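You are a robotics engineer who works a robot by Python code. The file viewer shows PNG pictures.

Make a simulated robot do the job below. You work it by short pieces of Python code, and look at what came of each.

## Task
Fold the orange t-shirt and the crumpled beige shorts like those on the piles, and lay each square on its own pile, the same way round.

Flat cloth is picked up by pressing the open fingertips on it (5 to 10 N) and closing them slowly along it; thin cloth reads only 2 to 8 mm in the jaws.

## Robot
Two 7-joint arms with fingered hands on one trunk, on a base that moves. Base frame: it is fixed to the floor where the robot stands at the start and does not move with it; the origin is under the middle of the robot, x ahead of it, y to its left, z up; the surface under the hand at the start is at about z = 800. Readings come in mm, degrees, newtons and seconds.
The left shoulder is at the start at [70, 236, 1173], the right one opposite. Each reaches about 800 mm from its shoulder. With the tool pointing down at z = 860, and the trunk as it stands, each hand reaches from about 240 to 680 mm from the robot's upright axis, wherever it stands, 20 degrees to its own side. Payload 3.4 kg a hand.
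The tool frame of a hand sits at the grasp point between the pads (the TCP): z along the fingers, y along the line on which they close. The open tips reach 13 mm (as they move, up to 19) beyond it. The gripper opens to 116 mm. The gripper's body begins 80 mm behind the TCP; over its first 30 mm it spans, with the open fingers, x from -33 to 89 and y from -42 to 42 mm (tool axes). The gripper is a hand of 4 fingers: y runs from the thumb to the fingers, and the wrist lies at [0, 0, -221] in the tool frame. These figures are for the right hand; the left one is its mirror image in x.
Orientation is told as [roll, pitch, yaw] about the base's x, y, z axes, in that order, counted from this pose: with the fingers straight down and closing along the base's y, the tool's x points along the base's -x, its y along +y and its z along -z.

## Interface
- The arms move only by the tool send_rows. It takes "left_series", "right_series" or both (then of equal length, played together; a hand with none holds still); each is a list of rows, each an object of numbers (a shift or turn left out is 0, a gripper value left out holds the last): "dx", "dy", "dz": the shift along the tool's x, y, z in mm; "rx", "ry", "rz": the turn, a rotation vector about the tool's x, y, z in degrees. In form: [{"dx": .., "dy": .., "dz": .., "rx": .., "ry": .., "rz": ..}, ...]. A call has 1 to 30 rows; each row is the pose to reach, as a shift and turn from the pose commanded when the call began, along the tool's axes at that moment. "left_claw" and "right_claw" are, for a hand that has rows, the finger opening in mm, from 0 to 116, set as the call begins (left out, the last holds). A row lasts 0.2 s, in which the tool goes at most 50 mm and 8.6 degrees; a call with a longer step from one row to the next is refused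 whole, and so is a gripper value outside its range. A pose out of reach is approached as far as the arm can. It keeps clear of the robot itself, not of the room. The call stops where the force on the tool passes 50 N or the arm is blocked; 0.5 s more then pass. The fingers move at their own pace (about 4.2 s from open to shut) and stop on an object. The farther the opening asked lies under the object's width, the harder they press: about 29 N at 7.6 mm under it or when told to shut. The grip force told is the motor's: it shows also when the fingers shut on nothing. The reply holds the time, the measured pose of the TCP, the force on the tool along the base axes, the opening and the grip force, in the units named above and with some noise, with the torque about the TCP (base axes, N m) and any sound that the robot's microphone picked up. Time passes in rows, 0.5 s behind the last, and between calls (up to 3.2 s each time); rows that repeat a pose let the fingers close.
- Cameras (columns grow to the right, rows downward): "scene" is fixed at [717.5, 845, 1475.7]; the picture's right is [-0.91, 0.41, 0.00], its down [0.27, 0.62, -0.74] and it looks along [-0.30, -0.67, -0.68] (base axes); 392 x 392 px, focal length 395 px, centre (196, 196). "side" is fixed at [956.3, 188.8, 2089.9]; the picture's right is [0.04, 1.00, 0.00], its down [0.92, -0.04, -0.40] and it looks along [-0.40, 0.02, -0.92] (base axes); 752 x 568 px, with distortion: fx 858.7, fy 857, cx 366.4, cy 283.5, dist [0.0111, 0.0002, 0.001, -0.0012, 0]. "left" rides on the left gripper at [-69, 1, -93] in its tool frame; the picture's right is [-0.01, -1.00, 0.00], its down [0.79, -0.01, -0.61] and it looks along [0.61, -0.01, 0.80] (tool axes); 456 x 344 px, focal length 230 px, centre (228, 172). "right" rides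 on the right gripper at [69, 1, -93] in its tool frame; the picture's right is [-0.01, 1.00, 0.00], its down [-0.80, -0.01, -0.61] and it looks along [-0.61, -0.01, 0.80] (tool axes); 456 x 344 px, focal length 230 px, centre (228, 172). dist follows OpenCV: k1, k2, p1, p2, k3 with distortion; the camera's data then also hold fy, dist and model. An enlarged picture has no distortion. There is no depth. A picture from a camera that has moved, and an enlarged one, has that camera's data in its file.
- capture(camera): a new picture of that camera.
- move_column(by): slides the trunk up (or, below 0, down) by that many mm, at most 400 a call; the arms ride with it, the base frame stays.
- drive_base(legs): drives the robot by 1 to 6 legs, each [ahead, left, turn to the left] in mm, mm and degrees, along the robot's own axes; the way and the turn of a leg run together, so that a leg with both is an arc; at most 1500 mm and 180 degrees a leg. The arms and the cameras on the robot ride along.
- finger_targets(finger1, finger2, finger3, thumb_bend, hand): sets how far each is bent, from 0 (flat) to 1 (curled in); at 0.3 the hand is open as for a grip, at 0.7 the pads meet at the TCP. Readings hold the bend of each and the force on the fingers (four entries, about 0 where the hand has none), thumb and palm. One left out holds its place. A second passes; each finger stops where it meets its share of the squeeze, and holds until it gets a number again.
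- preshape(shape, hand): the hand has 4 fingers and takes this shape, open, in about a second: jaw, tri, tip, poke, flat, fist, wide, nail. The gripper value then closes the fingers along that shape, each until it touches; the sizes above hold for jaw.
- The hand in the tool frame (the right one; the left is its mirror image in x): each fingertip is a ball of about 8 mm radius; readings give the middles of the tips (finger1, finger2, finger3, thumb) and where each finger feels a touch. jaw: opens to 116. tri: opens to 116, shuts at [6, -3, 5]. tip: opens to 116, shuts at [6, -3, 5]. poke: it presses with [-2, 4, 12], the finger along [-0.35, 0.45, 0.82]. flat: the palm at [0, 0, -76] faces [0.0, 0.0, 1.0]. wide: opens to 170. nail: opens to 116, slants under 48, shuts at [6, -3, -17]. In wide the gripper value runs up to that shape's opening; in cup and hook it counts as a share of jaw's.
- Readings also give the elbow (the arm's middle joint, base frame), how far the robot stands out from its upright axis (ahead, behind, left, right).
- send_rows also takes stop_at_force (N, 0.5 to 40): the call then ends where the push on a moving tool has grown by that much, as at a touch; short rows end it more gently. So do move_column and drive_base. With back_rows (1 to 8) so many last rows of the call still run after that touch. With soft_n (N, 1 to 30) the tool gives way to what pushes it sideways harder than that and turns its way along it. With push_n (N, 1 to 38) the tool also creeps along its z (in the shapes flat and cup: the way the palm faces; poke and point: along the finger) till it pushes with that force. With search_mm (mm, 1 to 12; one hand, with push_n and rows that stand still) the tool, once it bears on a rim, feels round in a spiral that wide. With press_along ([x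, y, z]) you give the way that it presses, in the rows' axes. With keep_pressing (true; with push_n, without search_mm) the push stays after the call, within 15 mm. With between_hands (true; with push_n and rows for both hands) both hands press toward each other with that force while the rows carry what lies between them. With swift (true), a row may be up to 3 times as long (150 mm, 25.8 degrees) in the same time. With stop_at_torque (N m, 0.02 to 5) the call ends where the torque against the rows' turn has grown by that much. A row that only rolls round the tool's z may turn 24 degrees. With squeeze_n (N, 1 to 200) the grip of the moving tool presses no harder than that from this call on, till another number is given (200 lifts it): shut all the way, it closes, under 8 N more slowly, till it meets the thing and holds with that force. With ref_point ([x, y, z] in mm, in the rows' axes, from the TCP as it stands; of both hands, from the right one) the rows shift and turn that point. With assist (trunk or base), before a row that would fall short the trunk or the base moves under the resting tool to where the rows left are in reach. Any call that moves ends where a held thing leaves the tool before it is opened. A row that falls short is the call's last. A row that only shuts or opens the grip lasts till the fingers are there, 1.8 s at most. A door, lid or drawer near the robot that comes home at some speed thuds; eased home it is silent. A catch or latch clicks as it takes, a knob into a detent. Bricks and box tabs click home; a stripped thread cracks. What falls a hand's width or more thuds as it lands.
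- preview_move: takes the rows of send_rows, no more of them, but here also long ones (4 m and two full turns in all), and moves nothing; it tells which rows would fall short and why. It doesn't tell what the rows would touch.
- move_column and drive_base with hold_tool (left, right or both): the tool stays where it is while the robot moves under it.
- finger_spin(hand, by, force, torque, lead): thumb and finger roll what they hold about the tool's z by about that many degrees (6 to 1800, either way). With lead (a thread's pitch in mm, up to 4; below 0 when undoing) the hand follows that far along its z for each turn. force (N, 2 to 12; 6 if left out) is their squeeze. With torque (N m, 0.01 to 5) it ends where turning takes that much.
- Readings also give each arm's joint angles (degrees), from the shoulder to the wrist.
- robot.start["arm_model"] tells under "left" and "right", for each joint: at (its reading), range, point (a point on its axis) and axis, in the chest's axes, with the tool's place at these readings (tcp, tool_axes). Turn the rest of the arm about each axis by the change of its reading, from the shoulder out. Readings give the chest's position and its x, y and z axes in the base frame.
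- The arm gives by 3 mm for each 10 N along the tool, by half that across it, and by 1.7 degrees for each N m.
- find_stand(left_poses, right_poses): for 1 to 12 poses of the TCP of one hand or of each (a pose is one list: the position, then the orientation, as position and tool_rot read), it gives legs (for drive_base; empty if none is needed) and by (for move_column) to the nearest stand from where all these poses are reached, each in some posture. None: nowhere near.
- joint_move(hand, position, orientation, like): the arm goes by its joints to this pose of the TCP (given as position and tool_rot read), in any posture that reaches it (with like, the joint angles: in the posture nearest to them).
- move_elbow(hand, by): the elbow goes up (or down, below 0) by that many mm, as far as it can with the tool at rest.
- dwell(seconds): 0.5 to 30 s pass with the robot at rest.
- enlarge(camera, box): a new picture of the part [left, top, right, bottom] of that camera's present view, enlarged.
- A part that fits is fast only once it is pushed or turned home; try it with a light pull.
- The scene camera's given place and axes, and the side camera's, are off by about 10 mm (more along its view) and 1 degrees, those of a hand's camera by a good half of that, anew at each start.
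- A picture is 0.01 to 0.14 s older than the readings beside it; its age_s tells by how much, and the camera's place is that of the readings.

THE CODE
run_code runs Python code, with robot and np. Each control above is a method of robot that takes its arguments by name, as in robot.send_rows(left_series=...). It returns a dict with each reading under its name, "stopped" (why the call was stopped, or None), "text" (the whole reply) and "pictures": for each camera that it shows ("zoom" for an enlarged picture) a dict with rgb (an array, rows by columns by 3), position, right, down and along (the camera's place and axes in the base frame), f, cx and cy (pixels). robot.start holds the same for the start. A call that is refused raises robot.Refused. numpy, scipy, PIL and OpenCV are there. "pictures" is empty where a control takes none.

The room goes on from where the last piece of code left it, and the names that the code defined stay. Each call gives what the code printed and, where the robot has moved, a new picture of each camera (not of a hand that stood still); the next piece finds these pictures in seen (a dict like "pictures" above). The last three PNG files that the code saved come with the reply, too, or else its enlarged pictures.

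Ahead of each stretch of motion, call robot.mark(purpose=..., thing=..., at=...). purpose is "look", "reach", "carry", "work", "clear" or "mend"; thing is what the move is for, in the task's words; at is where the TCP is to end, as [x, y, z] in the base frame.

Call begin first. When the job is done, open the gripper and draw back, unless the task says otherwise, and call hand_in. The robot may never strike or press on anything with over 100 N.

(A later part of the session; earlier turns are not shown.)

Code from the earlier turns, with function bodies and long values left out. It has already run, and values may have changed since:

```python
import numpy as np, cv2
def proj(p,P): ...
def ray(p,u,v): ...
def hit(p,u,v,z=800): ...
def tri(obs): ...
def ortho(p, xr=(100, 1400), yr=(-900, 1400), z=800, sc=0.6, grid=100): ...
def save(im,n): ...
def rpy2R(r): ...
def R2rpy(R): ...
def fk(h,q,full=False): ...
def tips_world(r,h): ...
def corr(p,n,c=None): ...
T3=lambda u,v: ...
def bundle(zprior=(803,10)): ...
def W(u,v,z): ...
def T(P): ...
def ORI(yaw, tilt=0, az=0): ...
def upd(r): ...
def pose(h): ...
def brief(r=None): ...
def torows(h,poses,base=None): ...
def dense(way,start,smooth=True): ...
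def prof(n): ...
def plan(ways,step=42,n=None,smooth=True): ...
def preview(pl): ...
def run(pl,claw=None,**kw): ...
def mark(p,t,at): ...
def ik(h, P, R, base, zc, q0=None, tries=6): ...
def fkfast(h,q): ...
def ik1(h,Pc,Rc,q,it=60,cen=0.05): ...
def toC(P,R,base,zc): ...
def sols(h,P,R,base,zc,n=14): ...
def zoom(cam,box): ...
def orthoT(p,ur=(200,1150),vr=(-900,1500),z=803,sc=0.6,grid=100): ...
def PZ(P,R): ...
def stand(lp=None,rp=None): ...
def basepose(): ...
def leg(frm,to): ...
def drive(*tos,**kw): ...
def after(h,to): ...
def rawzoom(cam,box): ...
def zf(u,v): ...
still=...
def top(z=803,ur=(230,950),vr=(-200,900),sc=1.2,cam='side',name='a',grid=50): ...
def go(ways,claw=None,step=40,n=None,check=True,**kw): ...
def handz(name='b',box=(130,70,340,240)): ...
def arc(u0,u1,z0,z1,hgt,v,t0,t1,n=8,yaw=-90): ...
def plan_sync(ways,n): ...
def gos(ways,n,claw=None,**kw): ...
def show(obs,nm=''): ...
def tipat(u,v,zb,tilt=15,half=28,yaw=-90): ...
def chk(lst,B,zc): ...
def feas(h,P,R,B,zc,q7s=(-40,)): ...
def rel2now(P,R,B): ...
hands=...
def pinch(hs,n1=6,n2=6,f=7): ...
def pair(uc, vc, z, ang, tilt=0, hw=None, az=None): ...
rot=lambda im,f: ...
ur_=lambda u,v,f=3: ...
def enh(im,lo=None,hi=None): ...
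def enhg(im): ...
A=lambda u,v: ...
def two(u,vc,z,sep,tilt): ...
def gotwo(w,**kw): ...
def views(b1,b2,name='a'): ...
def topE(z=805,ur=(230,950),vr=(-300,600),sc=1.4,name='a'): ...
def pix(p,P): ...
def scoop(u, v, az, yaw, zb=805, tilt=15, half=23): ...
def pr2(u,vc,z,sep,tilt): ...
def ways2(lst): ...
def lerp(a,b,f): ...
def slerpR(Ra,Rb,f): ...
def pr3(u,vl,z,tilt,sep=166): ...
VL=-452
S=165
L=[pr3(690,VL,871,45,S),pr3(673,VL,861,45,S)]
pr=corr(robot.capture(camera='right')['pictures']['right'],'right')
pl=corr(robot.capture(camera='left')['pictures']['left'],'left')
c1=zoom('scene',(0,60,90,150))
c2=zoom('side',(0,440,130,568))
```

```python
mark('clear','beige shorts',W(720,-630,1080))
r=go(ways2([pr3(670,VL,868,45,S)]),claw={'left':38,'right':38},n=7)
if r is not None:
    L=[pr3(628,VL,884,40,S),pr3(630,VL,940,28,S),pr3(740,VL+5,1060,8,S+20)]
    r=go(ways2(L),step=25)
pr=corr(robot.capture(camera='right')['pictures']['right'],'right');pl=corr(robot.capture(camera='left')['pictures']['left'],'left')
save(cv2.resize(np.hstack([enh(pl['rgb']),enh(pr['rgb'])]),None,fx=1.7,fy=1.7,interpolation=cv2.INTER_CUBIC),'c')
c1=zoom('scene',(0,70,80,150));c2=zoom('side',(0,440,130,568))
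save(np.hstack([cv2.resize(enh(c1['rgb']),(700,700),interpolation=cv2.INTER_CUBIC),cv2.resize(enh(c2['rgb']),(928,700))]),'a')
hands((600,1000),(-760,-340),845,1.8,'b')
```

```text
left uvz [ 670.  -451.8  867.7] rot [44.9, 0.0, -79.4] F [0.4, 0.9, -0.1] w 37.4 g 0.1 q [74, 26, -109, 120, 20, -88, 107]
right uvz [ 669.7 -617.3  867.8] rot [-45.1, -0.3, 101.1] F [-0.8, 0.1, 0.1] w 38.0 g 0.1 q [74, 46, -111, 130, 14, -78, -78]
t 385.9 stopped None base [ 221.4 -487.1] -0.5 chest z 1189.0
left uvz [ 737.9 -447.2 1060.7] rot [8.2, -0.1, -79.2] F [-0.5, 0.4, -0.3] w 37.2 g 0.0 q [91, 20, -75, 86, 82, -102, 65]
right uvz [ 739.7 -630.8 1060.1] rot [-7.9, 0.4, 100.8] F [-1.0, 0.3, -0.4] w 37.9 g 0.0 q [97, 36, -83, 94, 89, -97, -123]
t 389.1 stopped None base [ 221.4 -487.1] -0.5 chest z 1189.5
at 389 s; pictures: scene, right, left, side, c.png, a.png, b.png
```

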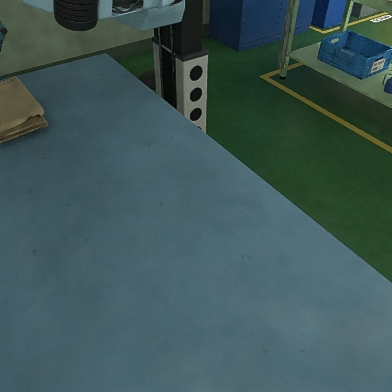

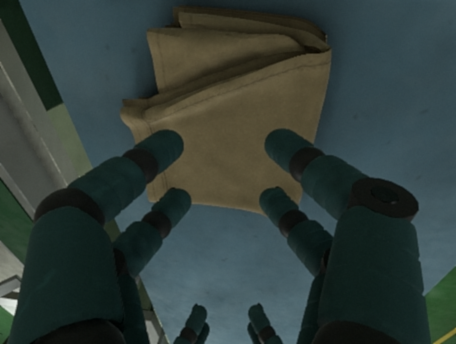

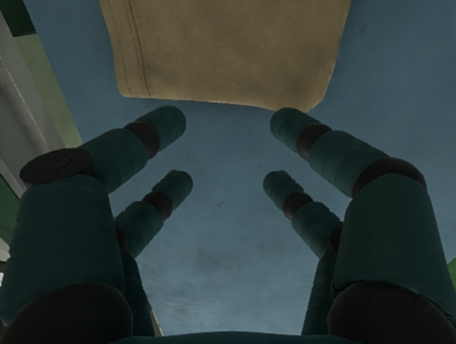

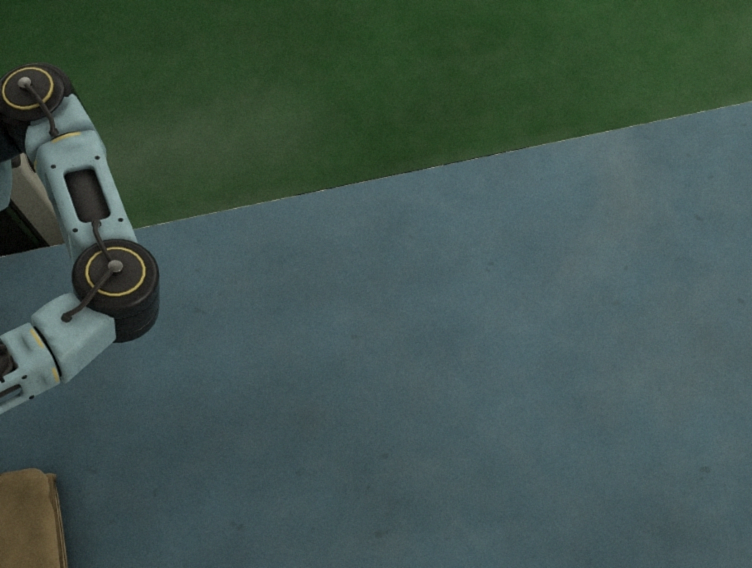

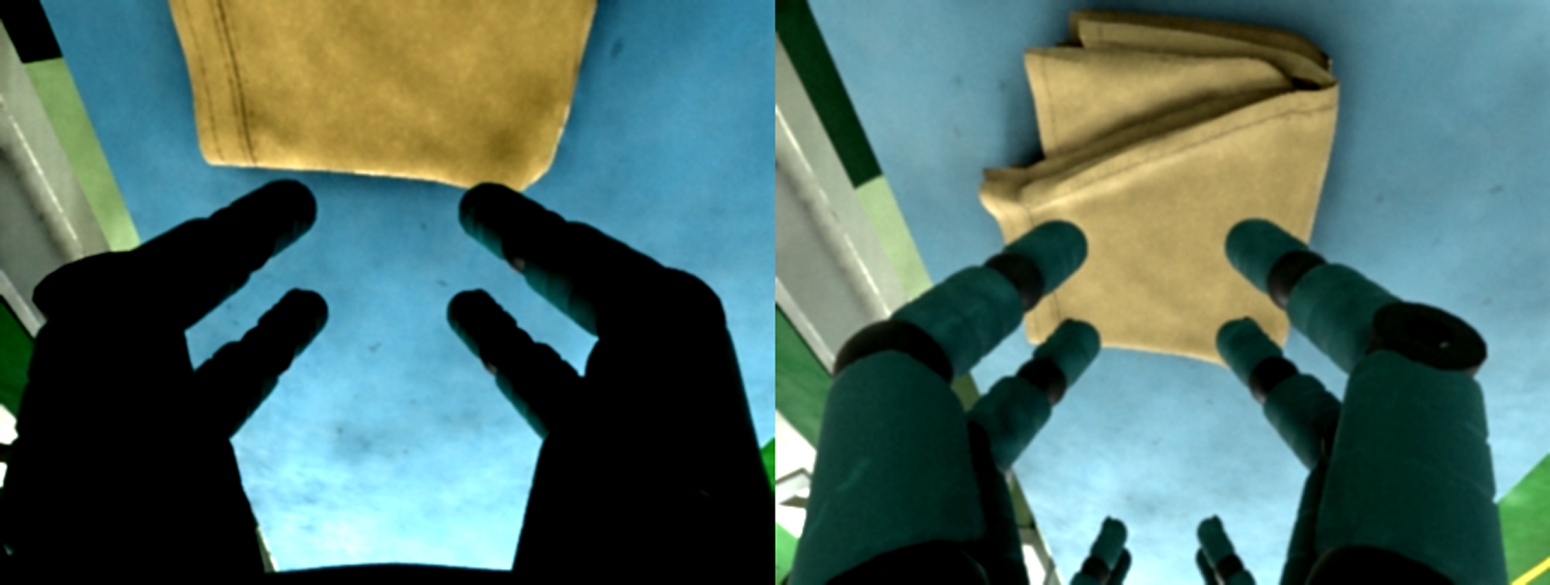

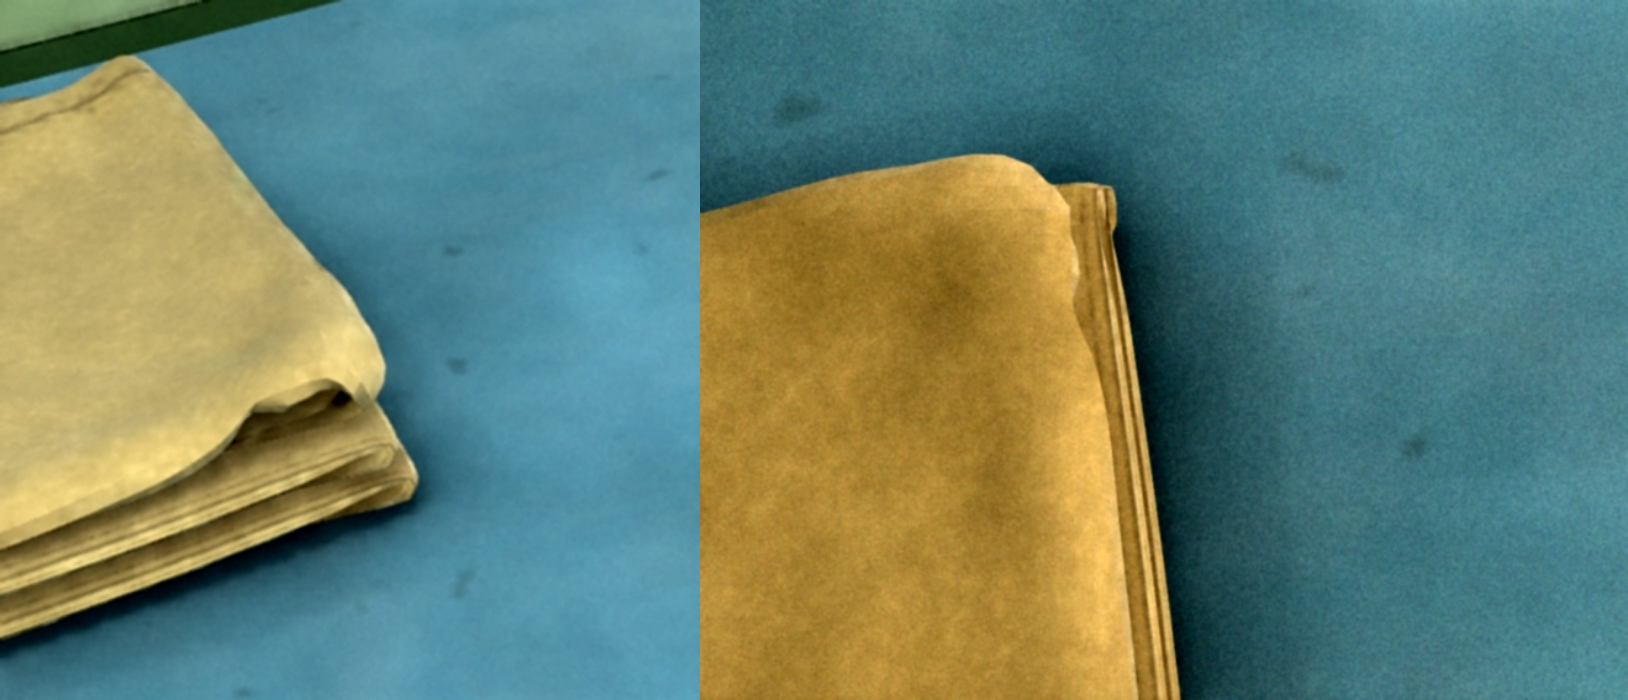

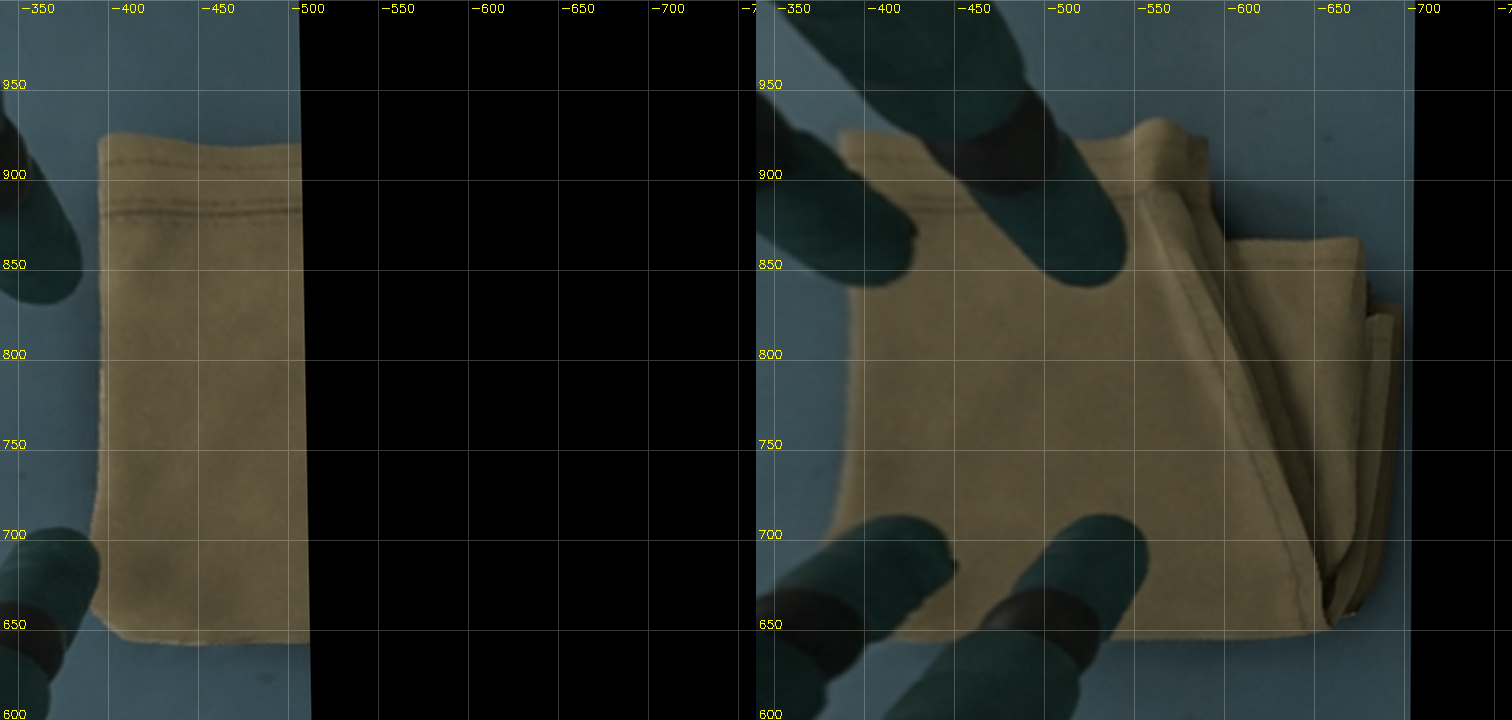

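```python
z3=corr(robot.enlarge(camera='right',box=[105,0,345,180])['pictures']['zoom'],'right');save(cv2.resize(enh(z3['rgb']),None,fx=2.6,fy=2.6,interpolation=cv2.INTER_CUBIC),'c')
c1=zoom('scene',(0,70,80,150));c2=zoom('side',(0,440,130,568))
k1=392/700;k2=752/928
show([(c1,325*k1,378*k1),(c2,(1072-700)*k2,232*k2)])
show([(c1,250*k1,407*k1),(c2,(1078-700)*k2,305*k2)])
show([(c1,392*k1,452*k1),(c2,(1112-700)*k2,188*k2)])
print(c1['rgb'].shape,c2['rgb'].shape)
```

```text
[ 674.7 -393.4  862.1] [0.1, 0.1]
 [ 696.9 -393.8  860.4] [3.3, 3.3]
 [ 659.1 -392.8  829.1] [1.8, 1.8]
(392, 392, 3) (567, 752, 3)
at 389 s; pictures: c.png
```

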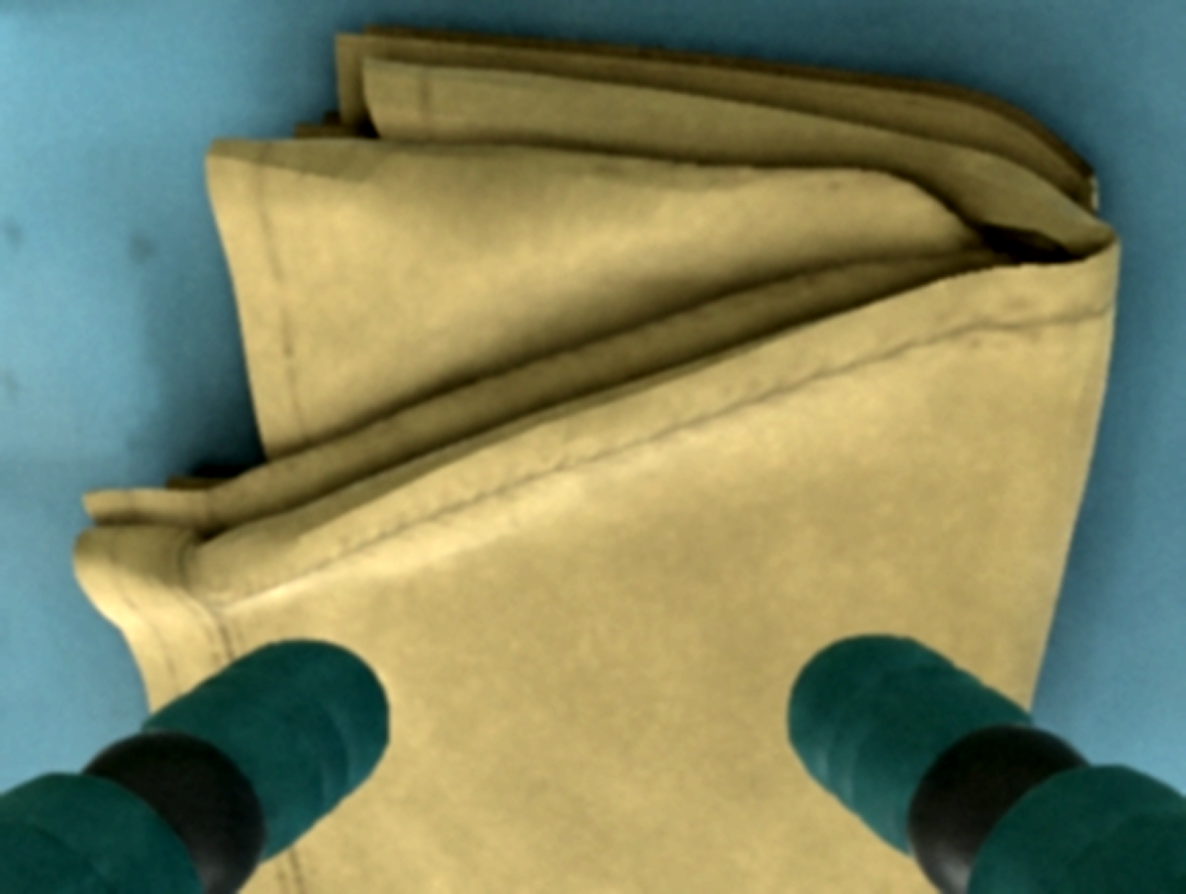

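```python
print(z3['rgb'].shape)
show([(c1,133*k1,56*k1),(z3,1113/2.6,250/2.6)])
zl=corr(robot.enlarge(camera='left',box=[90,0,360,130])['pictures']['zoom'],'left');save(cv2.resize(enh(zl['rgb']),None,fx=2.6,fy=2.6,interpolation=cv2.INTER_CUBIC),'a')
zr=corr(robot.enlarge(camera='right',box=[110,100,350,240])['pictures']['zoom'],'right');save(cv2.resize(enh(zr['rgb']),None,fx=2.6,fy=2.6,interpolation=cv2.INTER_CUBIC),'b')
```

```text
(344, 456, 3)
 [ 658.  -660.6  862.9] [2.3, 2.3]
at 389 s; pictures: a.png, b.png
```

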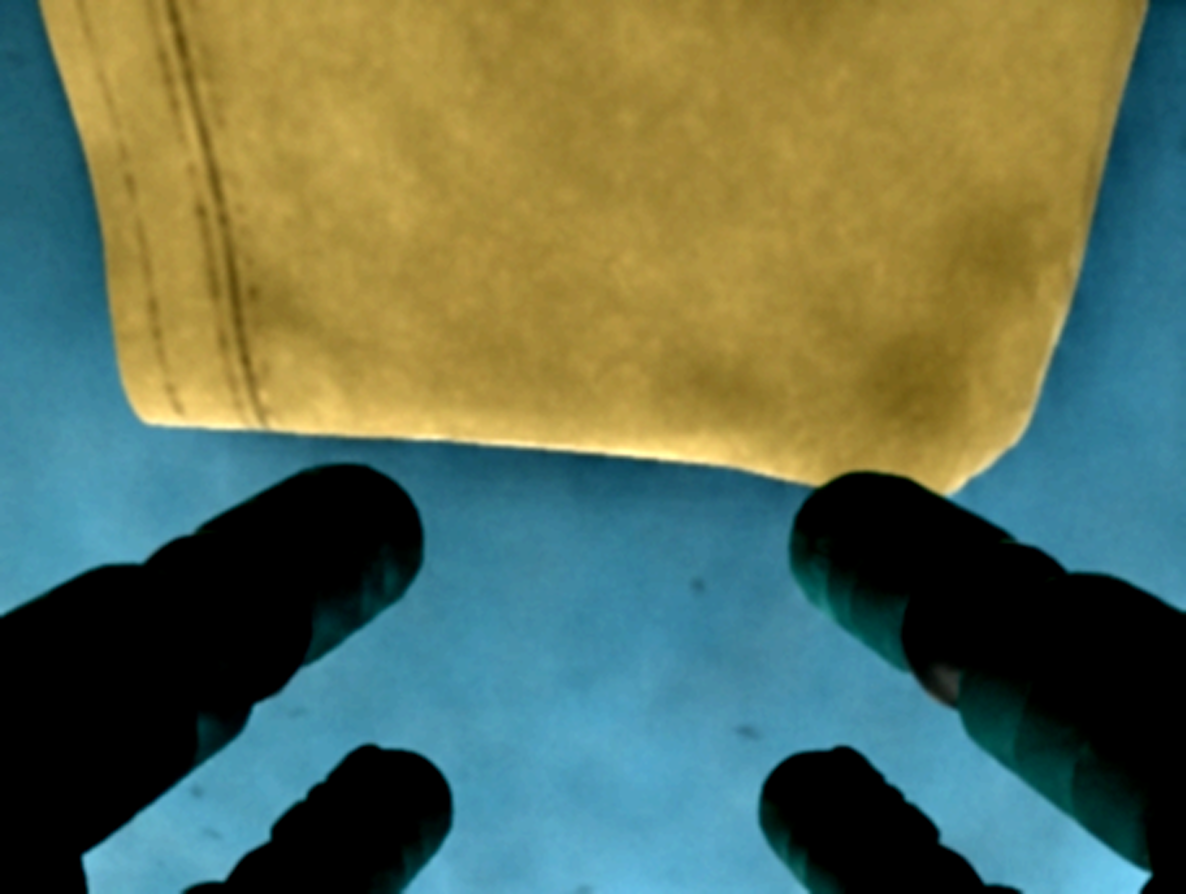

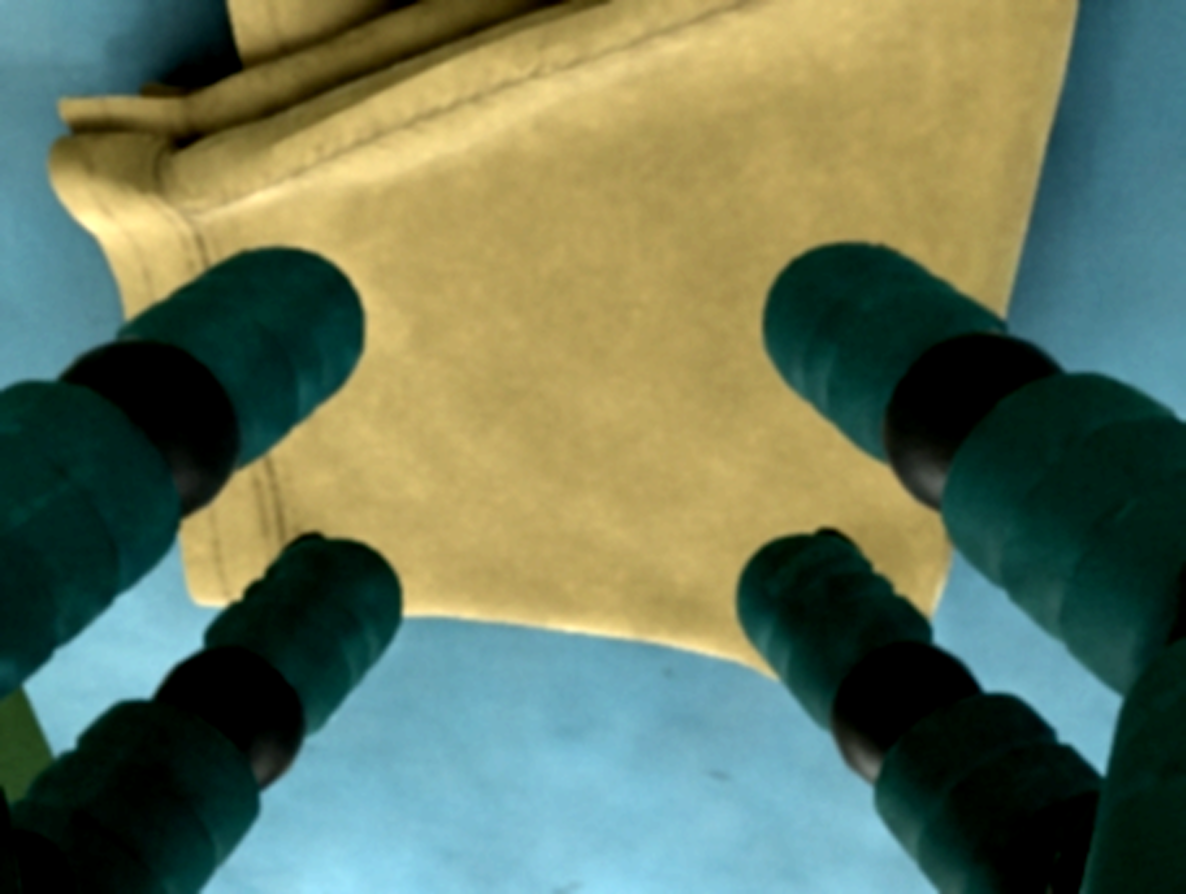

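```python
mark('work','beige shorts',W(682,-632,858))
r=go(ways2([pr3(690,-424,930,0,206),pr3(684,-424,876,0,206)]),claw={'left':14,'right':14},step=32)
r=still(['left','right'],7,push_n=7);brief()
mark('clear','beige shorts',W(740,-632,1060))
r=go(ways2([pr3(684,-424,905,0,206),pr3(740,-440,1060,8,190)]),step=30,claw={'left':38,'right':38})
c1b=zoom('scene',(0,70,80,150));c2b=zoom('side',(0,440,130,568))
save(np.vstack([np.hstack([cv2.resize(enh(a['rgb']),(560,560),interpolation=cv2.INTER_CUBIC),cv2.resize(enh(b['rgb']),(742,560))]) for a,b in((c1,c2),(c1b,c2b))]),'a')
hands((600,1000),(-760,-340),850,1.8,'b')
```

```text
left uvz [ 685.9 -423.6  875.8] rot [0.0, 0.3, -79.2] F [-0.3, -0.1, 0.3] w 14.2 g 0.0 q [73, 27, -86, 94, 75, -88, 68]
right uvz [ 684.6 -629.6  876.2] rot [0.1, 0.0, 100.6] F [-0.6, 0.4, -0.5] w 14.6 g 0.0 q [79, 40, -93, 100, 80, -82, -118]
t 391.9 stopped None base [ 221.4 -487.1] -0.5 chest z 1190.6
left uvz [ 686.1 -423.3  863.8] rot [0.0, 0.3, -79.2] F [-0.2, 0.2, 1.3] w 13.4 g 0.0 q [72, 27, -86, 93, 74, -86, 67]
right uvz [ 684.7 -629.2  859.4] rot [0.2, 0.0, 100.6] F [-0.7, 0.0, 0.5] w 14.6 g 0.1 q [78, 39, -94, 99, 78, -80, -119]
t 393.9 stopped None base [ 221.4 -487.1] -0.5 chest z 1190.6
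left uvz [ 739.  -440.6 1059.8] rot [8.2, 0.0, -79.3] F [-0.6, -0.3, -1.0] w 37.8 g 0.1 q [91, 21, -75, 87, 82, -101, 65]
right uvz [ 739.  -630.7 1060.5] rot [-7.9, -0.1, 100.7] F [-1.0, 0.2, -0.8] w 38.3 g 0.0 q [96, 37, -82, 94, 89, -96, -123]
t 396.1 stopped None base [ 221.4 -487.1] -0.5 chest z 1191.7
at 396 s; pictures: scene, left, side, a.png, b.png
```

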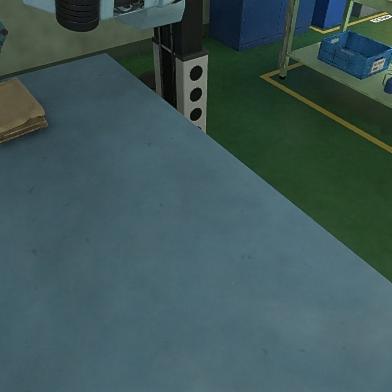

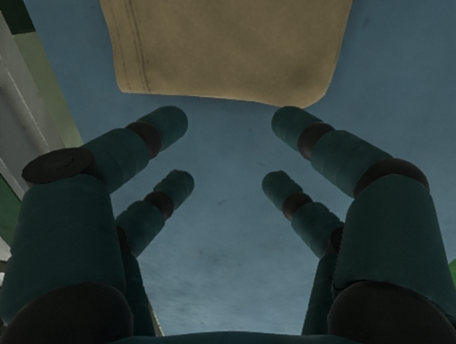

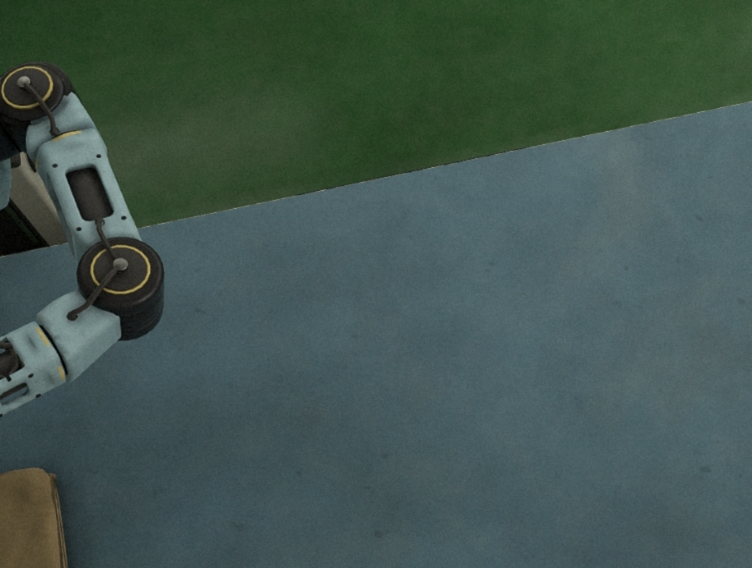

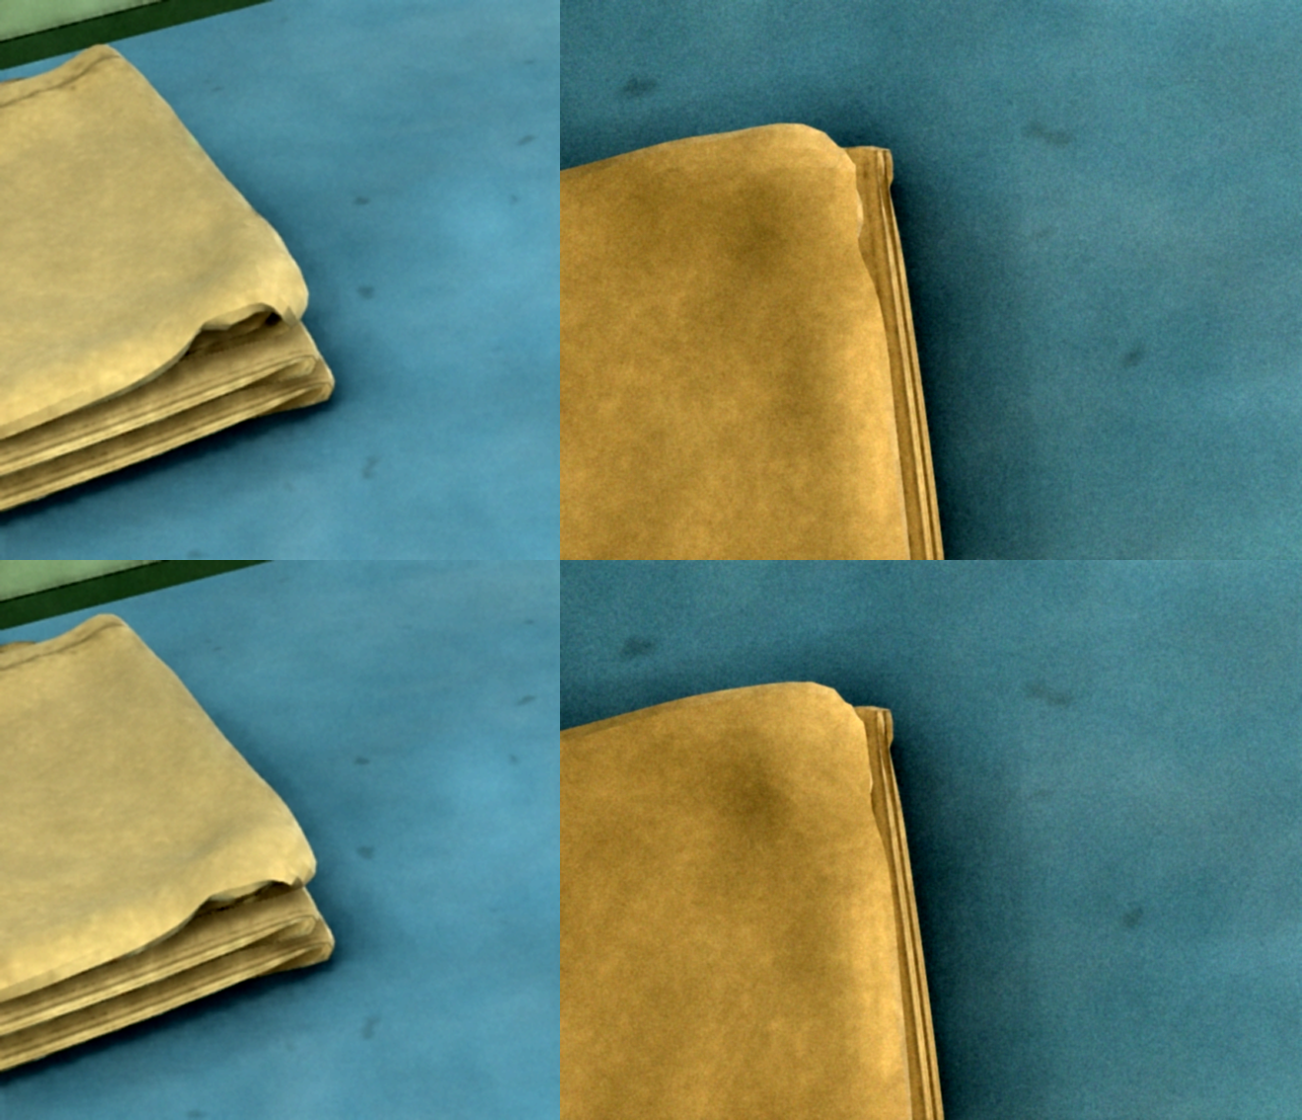

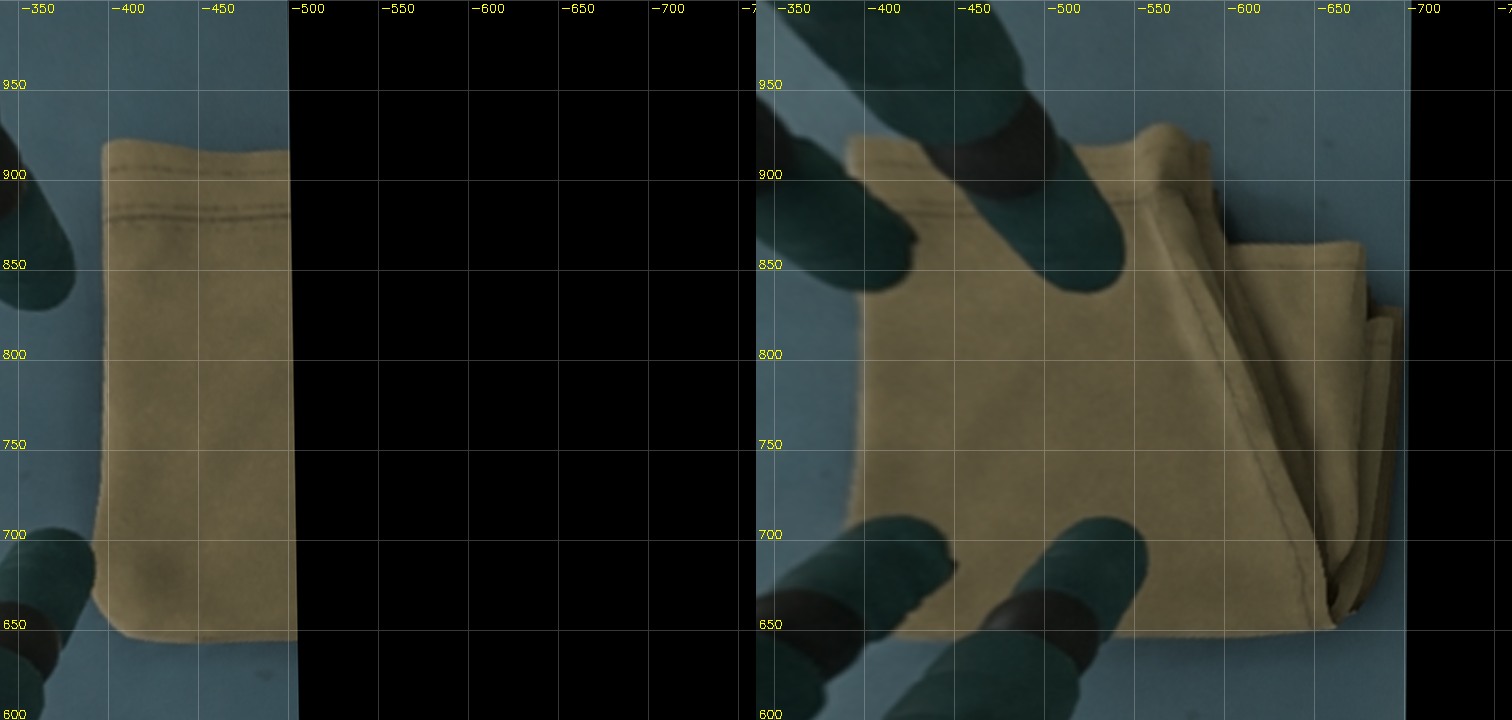

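```python
PL=W(560,-330,1080);PR=W(560,-660,1080)
mark('clear','beige shorts',PR)
r=go({'left':[(PL,ORI(-90,14,80))],'right':[(PR,ORI(90,8,0))]},claw={'left':80,'right':80},step=28,n=9)
pl=corr(robot.capture(camera='left')['pictures']['left'],'left')
c=pix(pl,W(560,1030,850));print(c)
zl=robot.enlarge(camera='left',box=[int(c[0]-45),int(max(0,min(344-68,c[1]-34))),int(c[0]+45),int(max(0,min(344-68,c[1]-34)))+68])['pictures']['zoom']
save(cv2.resize(zl['rgb'],None,fx=2,fy=2,interpolation=cv2.INTER_CUBIC),'a')
pr=corr(robot.capture(camera='right')['pictures']['right'],'right')
save(cv2.resize(pr['rgb'],None,fx=2,fy=2,interpolation=cv2.INTER_CUBIC),'b')
```

```text
left uvz [ 559.3 -329.6 1079.4] rot [2.4, 13.5, -78.9] F [0.0, -0.2, 0.0] w 80.3 g 0.1 q [116, 45, -94, 128, 110, -103, 83]
right uvz [ 560.1 -659.1 1078.5] rot [-8.2, -0.1, 100.7] F [-0.5, 0.6, -0.5] w 80.2 g 0.1 q [99, 59, -74, 137, 102, -101, -101]
t 399.2 stopped None base [ 221.4 -487.1] -0.5 chest z 1189.8
[227.56375677 288.44441134]
at 399 s; pictures: scene, right, left, side, a.png, b.png
```

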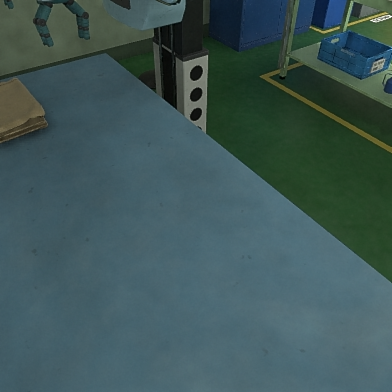

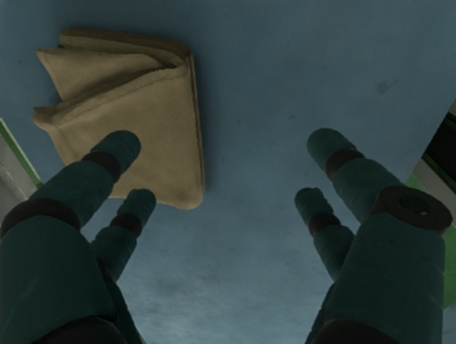

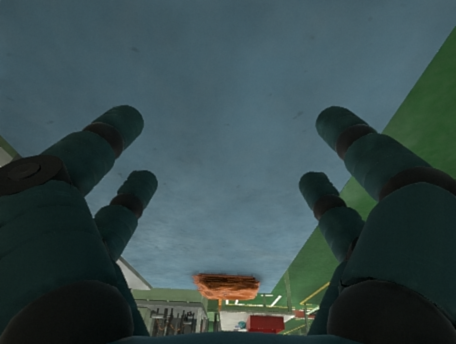

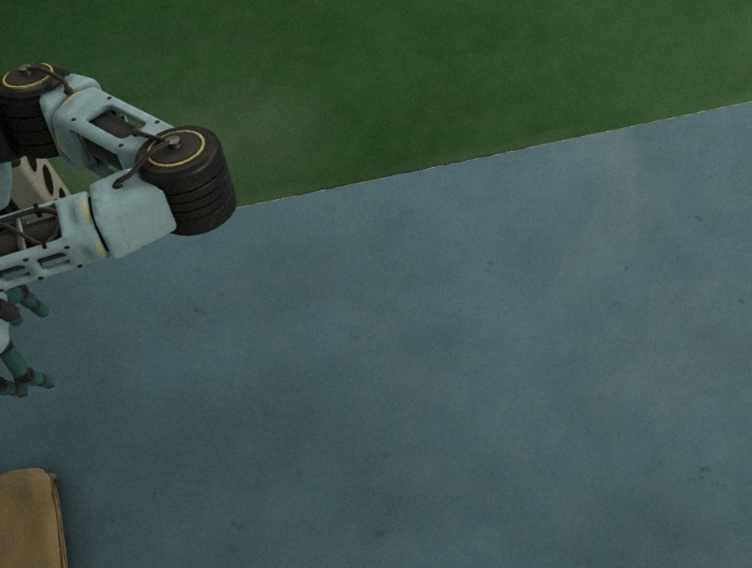

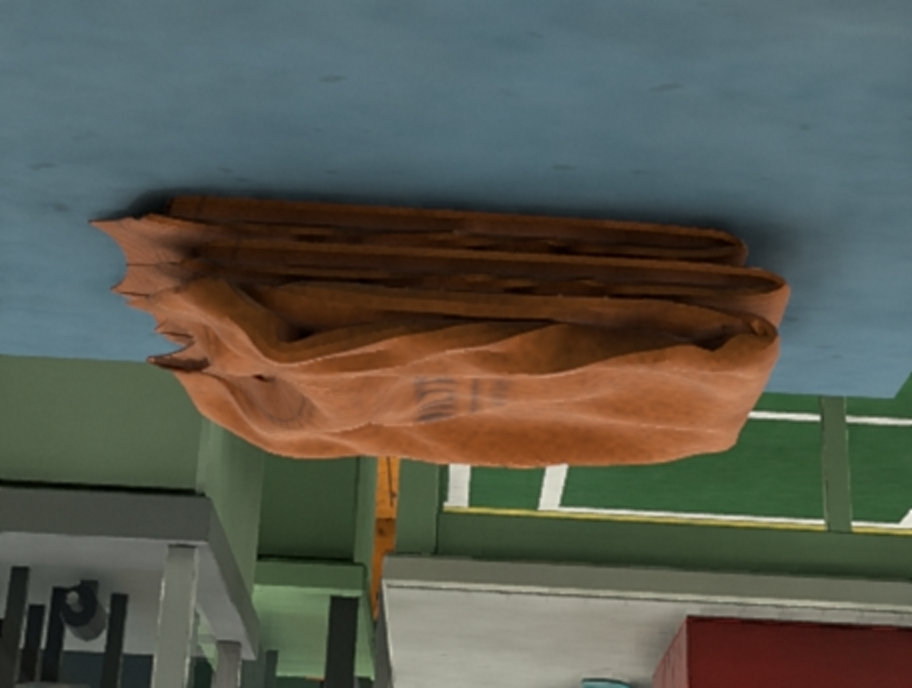

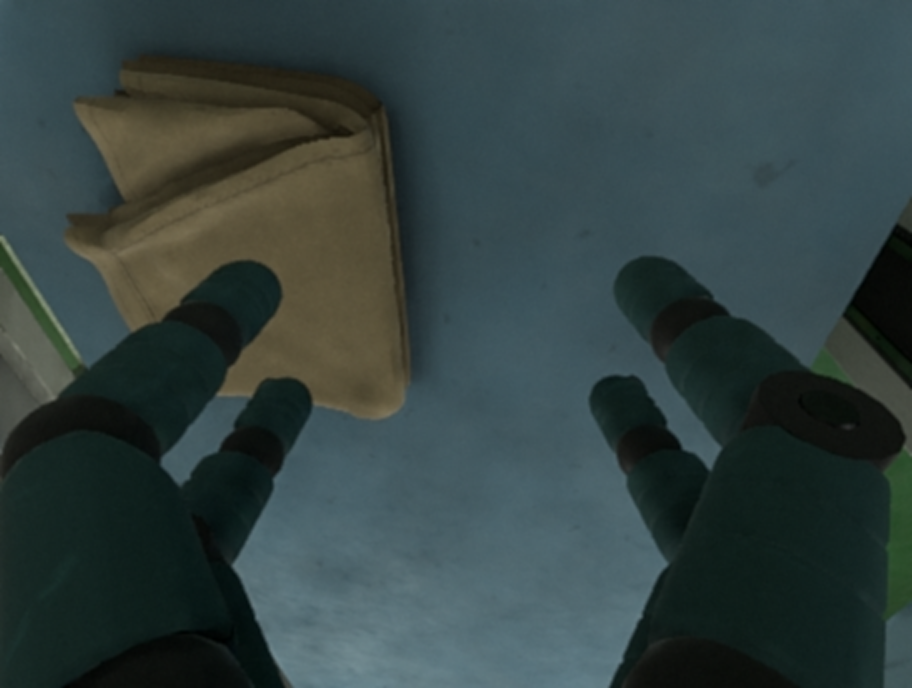

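```python
zl=corr(zl,'left')
def hitv(p,x,y,v):
    d=np.asarray(p['along'])+np.asarray(p['right'])*(x-p['cx'])/p['f']+np.asarray(p['down'])*(y-p['cy'])/p['f']
    o=T(np.asarray(p['position']));d=T(d);return (o+d*(v-o[1])/d[1]).round(1)
for n,(x,y) in dict(bot_near=(746,248),bot_far=(172,200),mid_near=(790,288),mid_far=(205,243),my_near=(779,335),my_far=(190,285),top=(400,375)).items():
    print(n,hitv(zl,x/2,y/2,897))
bx=[int(c[0]-40),int(c[1]-24),int(c[0]+40),int(c[1]+20)]
zz=robot.enlarge(camera='left',box=bx)['pictures']['zoom']
save(cv2.resize(enh(zz['rgb'][::-1,::-1].copy()),None,fx=3,fy=3,interpolation=cv2.INTER_CUBIC),'a')
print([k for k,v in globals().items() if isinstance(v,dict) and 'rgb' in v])
import os,glob;print(sorted(glob.glob('*.png')))
```

```text
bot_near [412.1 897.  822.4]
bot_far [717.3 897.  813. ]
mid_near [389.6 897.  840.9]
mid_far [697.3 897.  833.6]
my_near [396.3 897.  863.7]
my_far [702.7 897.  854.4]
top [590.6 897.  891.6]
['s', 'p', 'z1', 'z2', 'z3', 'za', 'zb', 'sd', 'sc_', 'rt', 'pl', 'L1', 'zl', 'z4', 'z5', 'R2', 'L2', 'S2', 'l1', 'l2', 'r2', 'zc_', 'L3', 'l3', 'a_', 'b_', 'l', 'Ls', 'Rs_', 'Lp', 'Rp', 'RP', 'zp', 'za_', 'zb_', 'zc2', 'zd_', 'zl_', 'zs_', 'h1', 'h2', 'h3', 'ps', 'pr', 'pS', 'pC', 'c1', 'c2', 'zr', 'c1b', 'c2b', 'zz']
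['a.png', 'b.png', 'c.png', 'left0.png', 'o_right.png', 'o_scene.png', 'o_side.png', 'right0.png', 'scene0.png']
at 399 s; pictures: a.png
```

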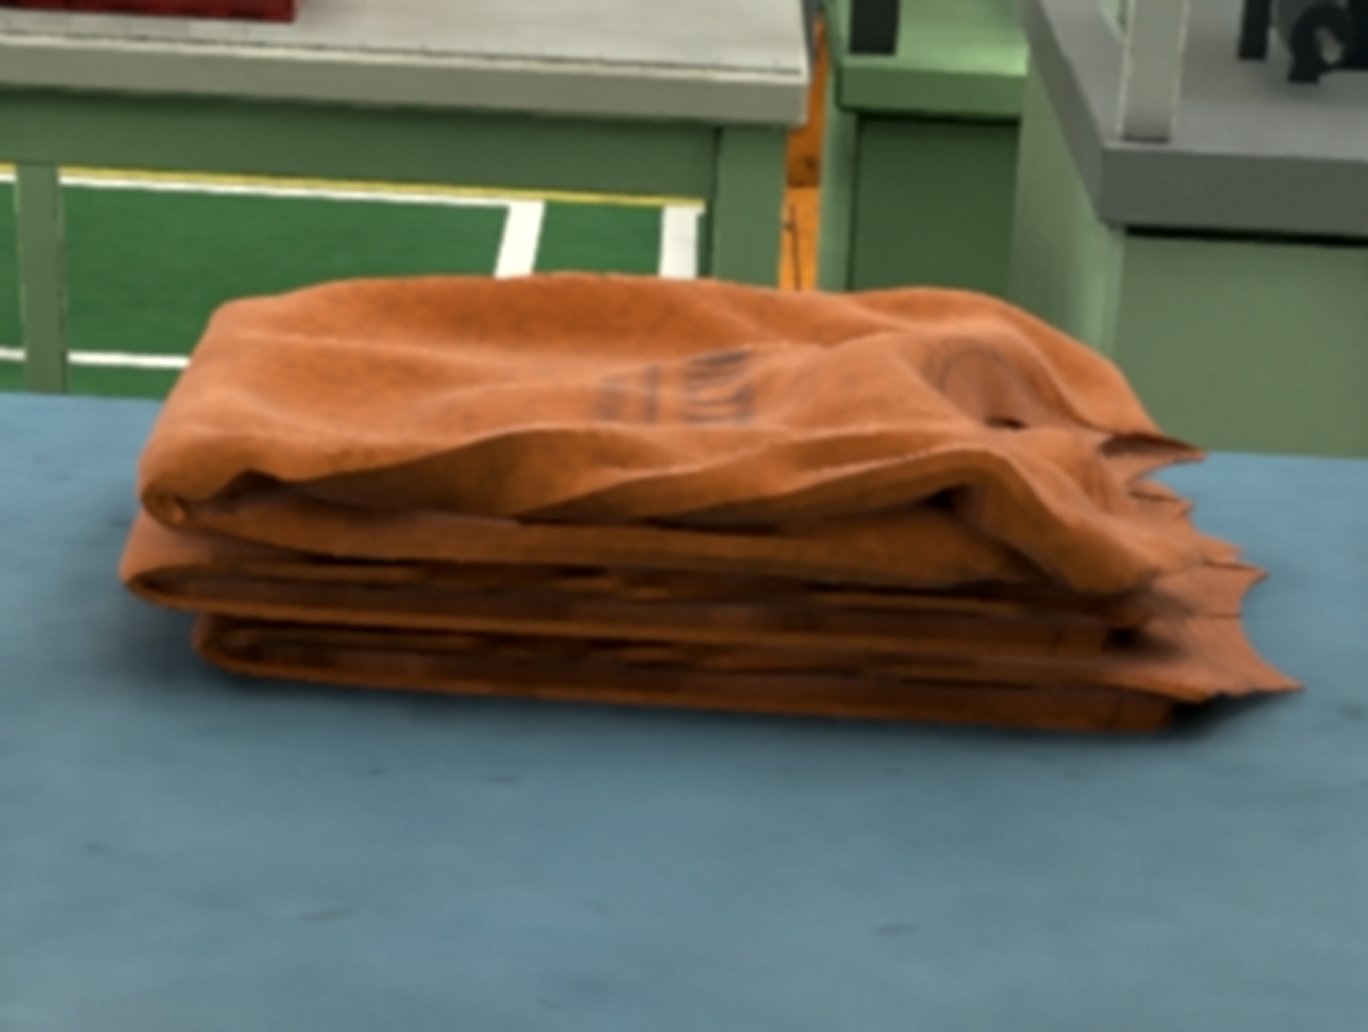

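```python
zz=corr(zz,'left');H_,W_=zz['rgb'].shape[:2]
def q(x,y,v): return hitv(zz,W_-1-x/3,H_-1-y/3,v)
print('table under near edge',q(700,712,897),'table end',q(100,395,1290),q(1300,455,1290))
print('pile top right edge',q(700,580,897))
print('right edge top',q(560,428,915),q(930,436,915),q(250,468,905))
print('left silhouette',q(570,273,1140),q(930,288,1140),q(230,303,1150))
print('collar',q(930,333,1036))
for k,v in list(globals().items()):
    if isinstance(v,dict) and 'rgb' in v and 'position' in v:
        P=T(np.asarray(v['position']))
        if P[1]>600 and abs(P[2]-1476)>15: print(k,P.round(),T(np.asarray(v['along'])).round(2),round(v['f']))
```

```text
table under near edge [571.9 897.  809.1] table end [ 336.1 1290.   812.2] [ 807.8 1290.   813.2]
pile top right edge [569.9 897.  847.6]
right edge top [525.  915.  884.5] [638.4 915.  887.7] [430.7 905.  871. ]
left silhouette [ 521.9 1140.   888.6] [ 648.3 1140.   889.9] [ 401.5 1150.   871.8]
collar [ 643.2 1036.   894.3]
L2 [ 366.  950. 1197.] [ 0.42  0.82 -0.38] 230
l2 [ 366.  952. 1196.] [ 0.42  0.83 -0.38] 230
L3 [ 530.  702. 1144.] [-0.01  0.6  -0.8 ] 230
l3 [ 530.  704. 1142.] [-0.01  0.61 -0.79] 230
l [630. 638. 968.] [ 0.2   0.62 -0.76] 230
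Ls [ 390. 1079. 1202.] [ 0.72  0.01 -0.7 ] 230
Rs_ [ 389.  785. 1201.] [ 0.67 -0.21 -0.72] 230
Lp [ 449. 1040. 1267.] [ 0.37  0.01 -0.93] 230
Rp [559. 660. 936.] [ 0.01  0.93 -0.36] 230
at 399 s; pictures: none, as the robot has not moved
```

```python
ims=[]
for k in('L2','L3','Ls','Lp'):
    im=orthoT(globals()[k],(330,830),(830,1250),838,1.3,50);ims.append(im)
save(np.vstack([np.hstack(ims[:2]),np.hstack(ims[2:])]),'a')
save(np.hstack([cv2.resize(enh(globals()[k]['rgb'][::-1,::-1].copy()),None,fx=1.6,fy=1.6,interpolation=cv2.INTER_CUBIC) for k in('L3','Rp')]),'b')
```

```text
at 399 s; pictures: a.png, b.png
```

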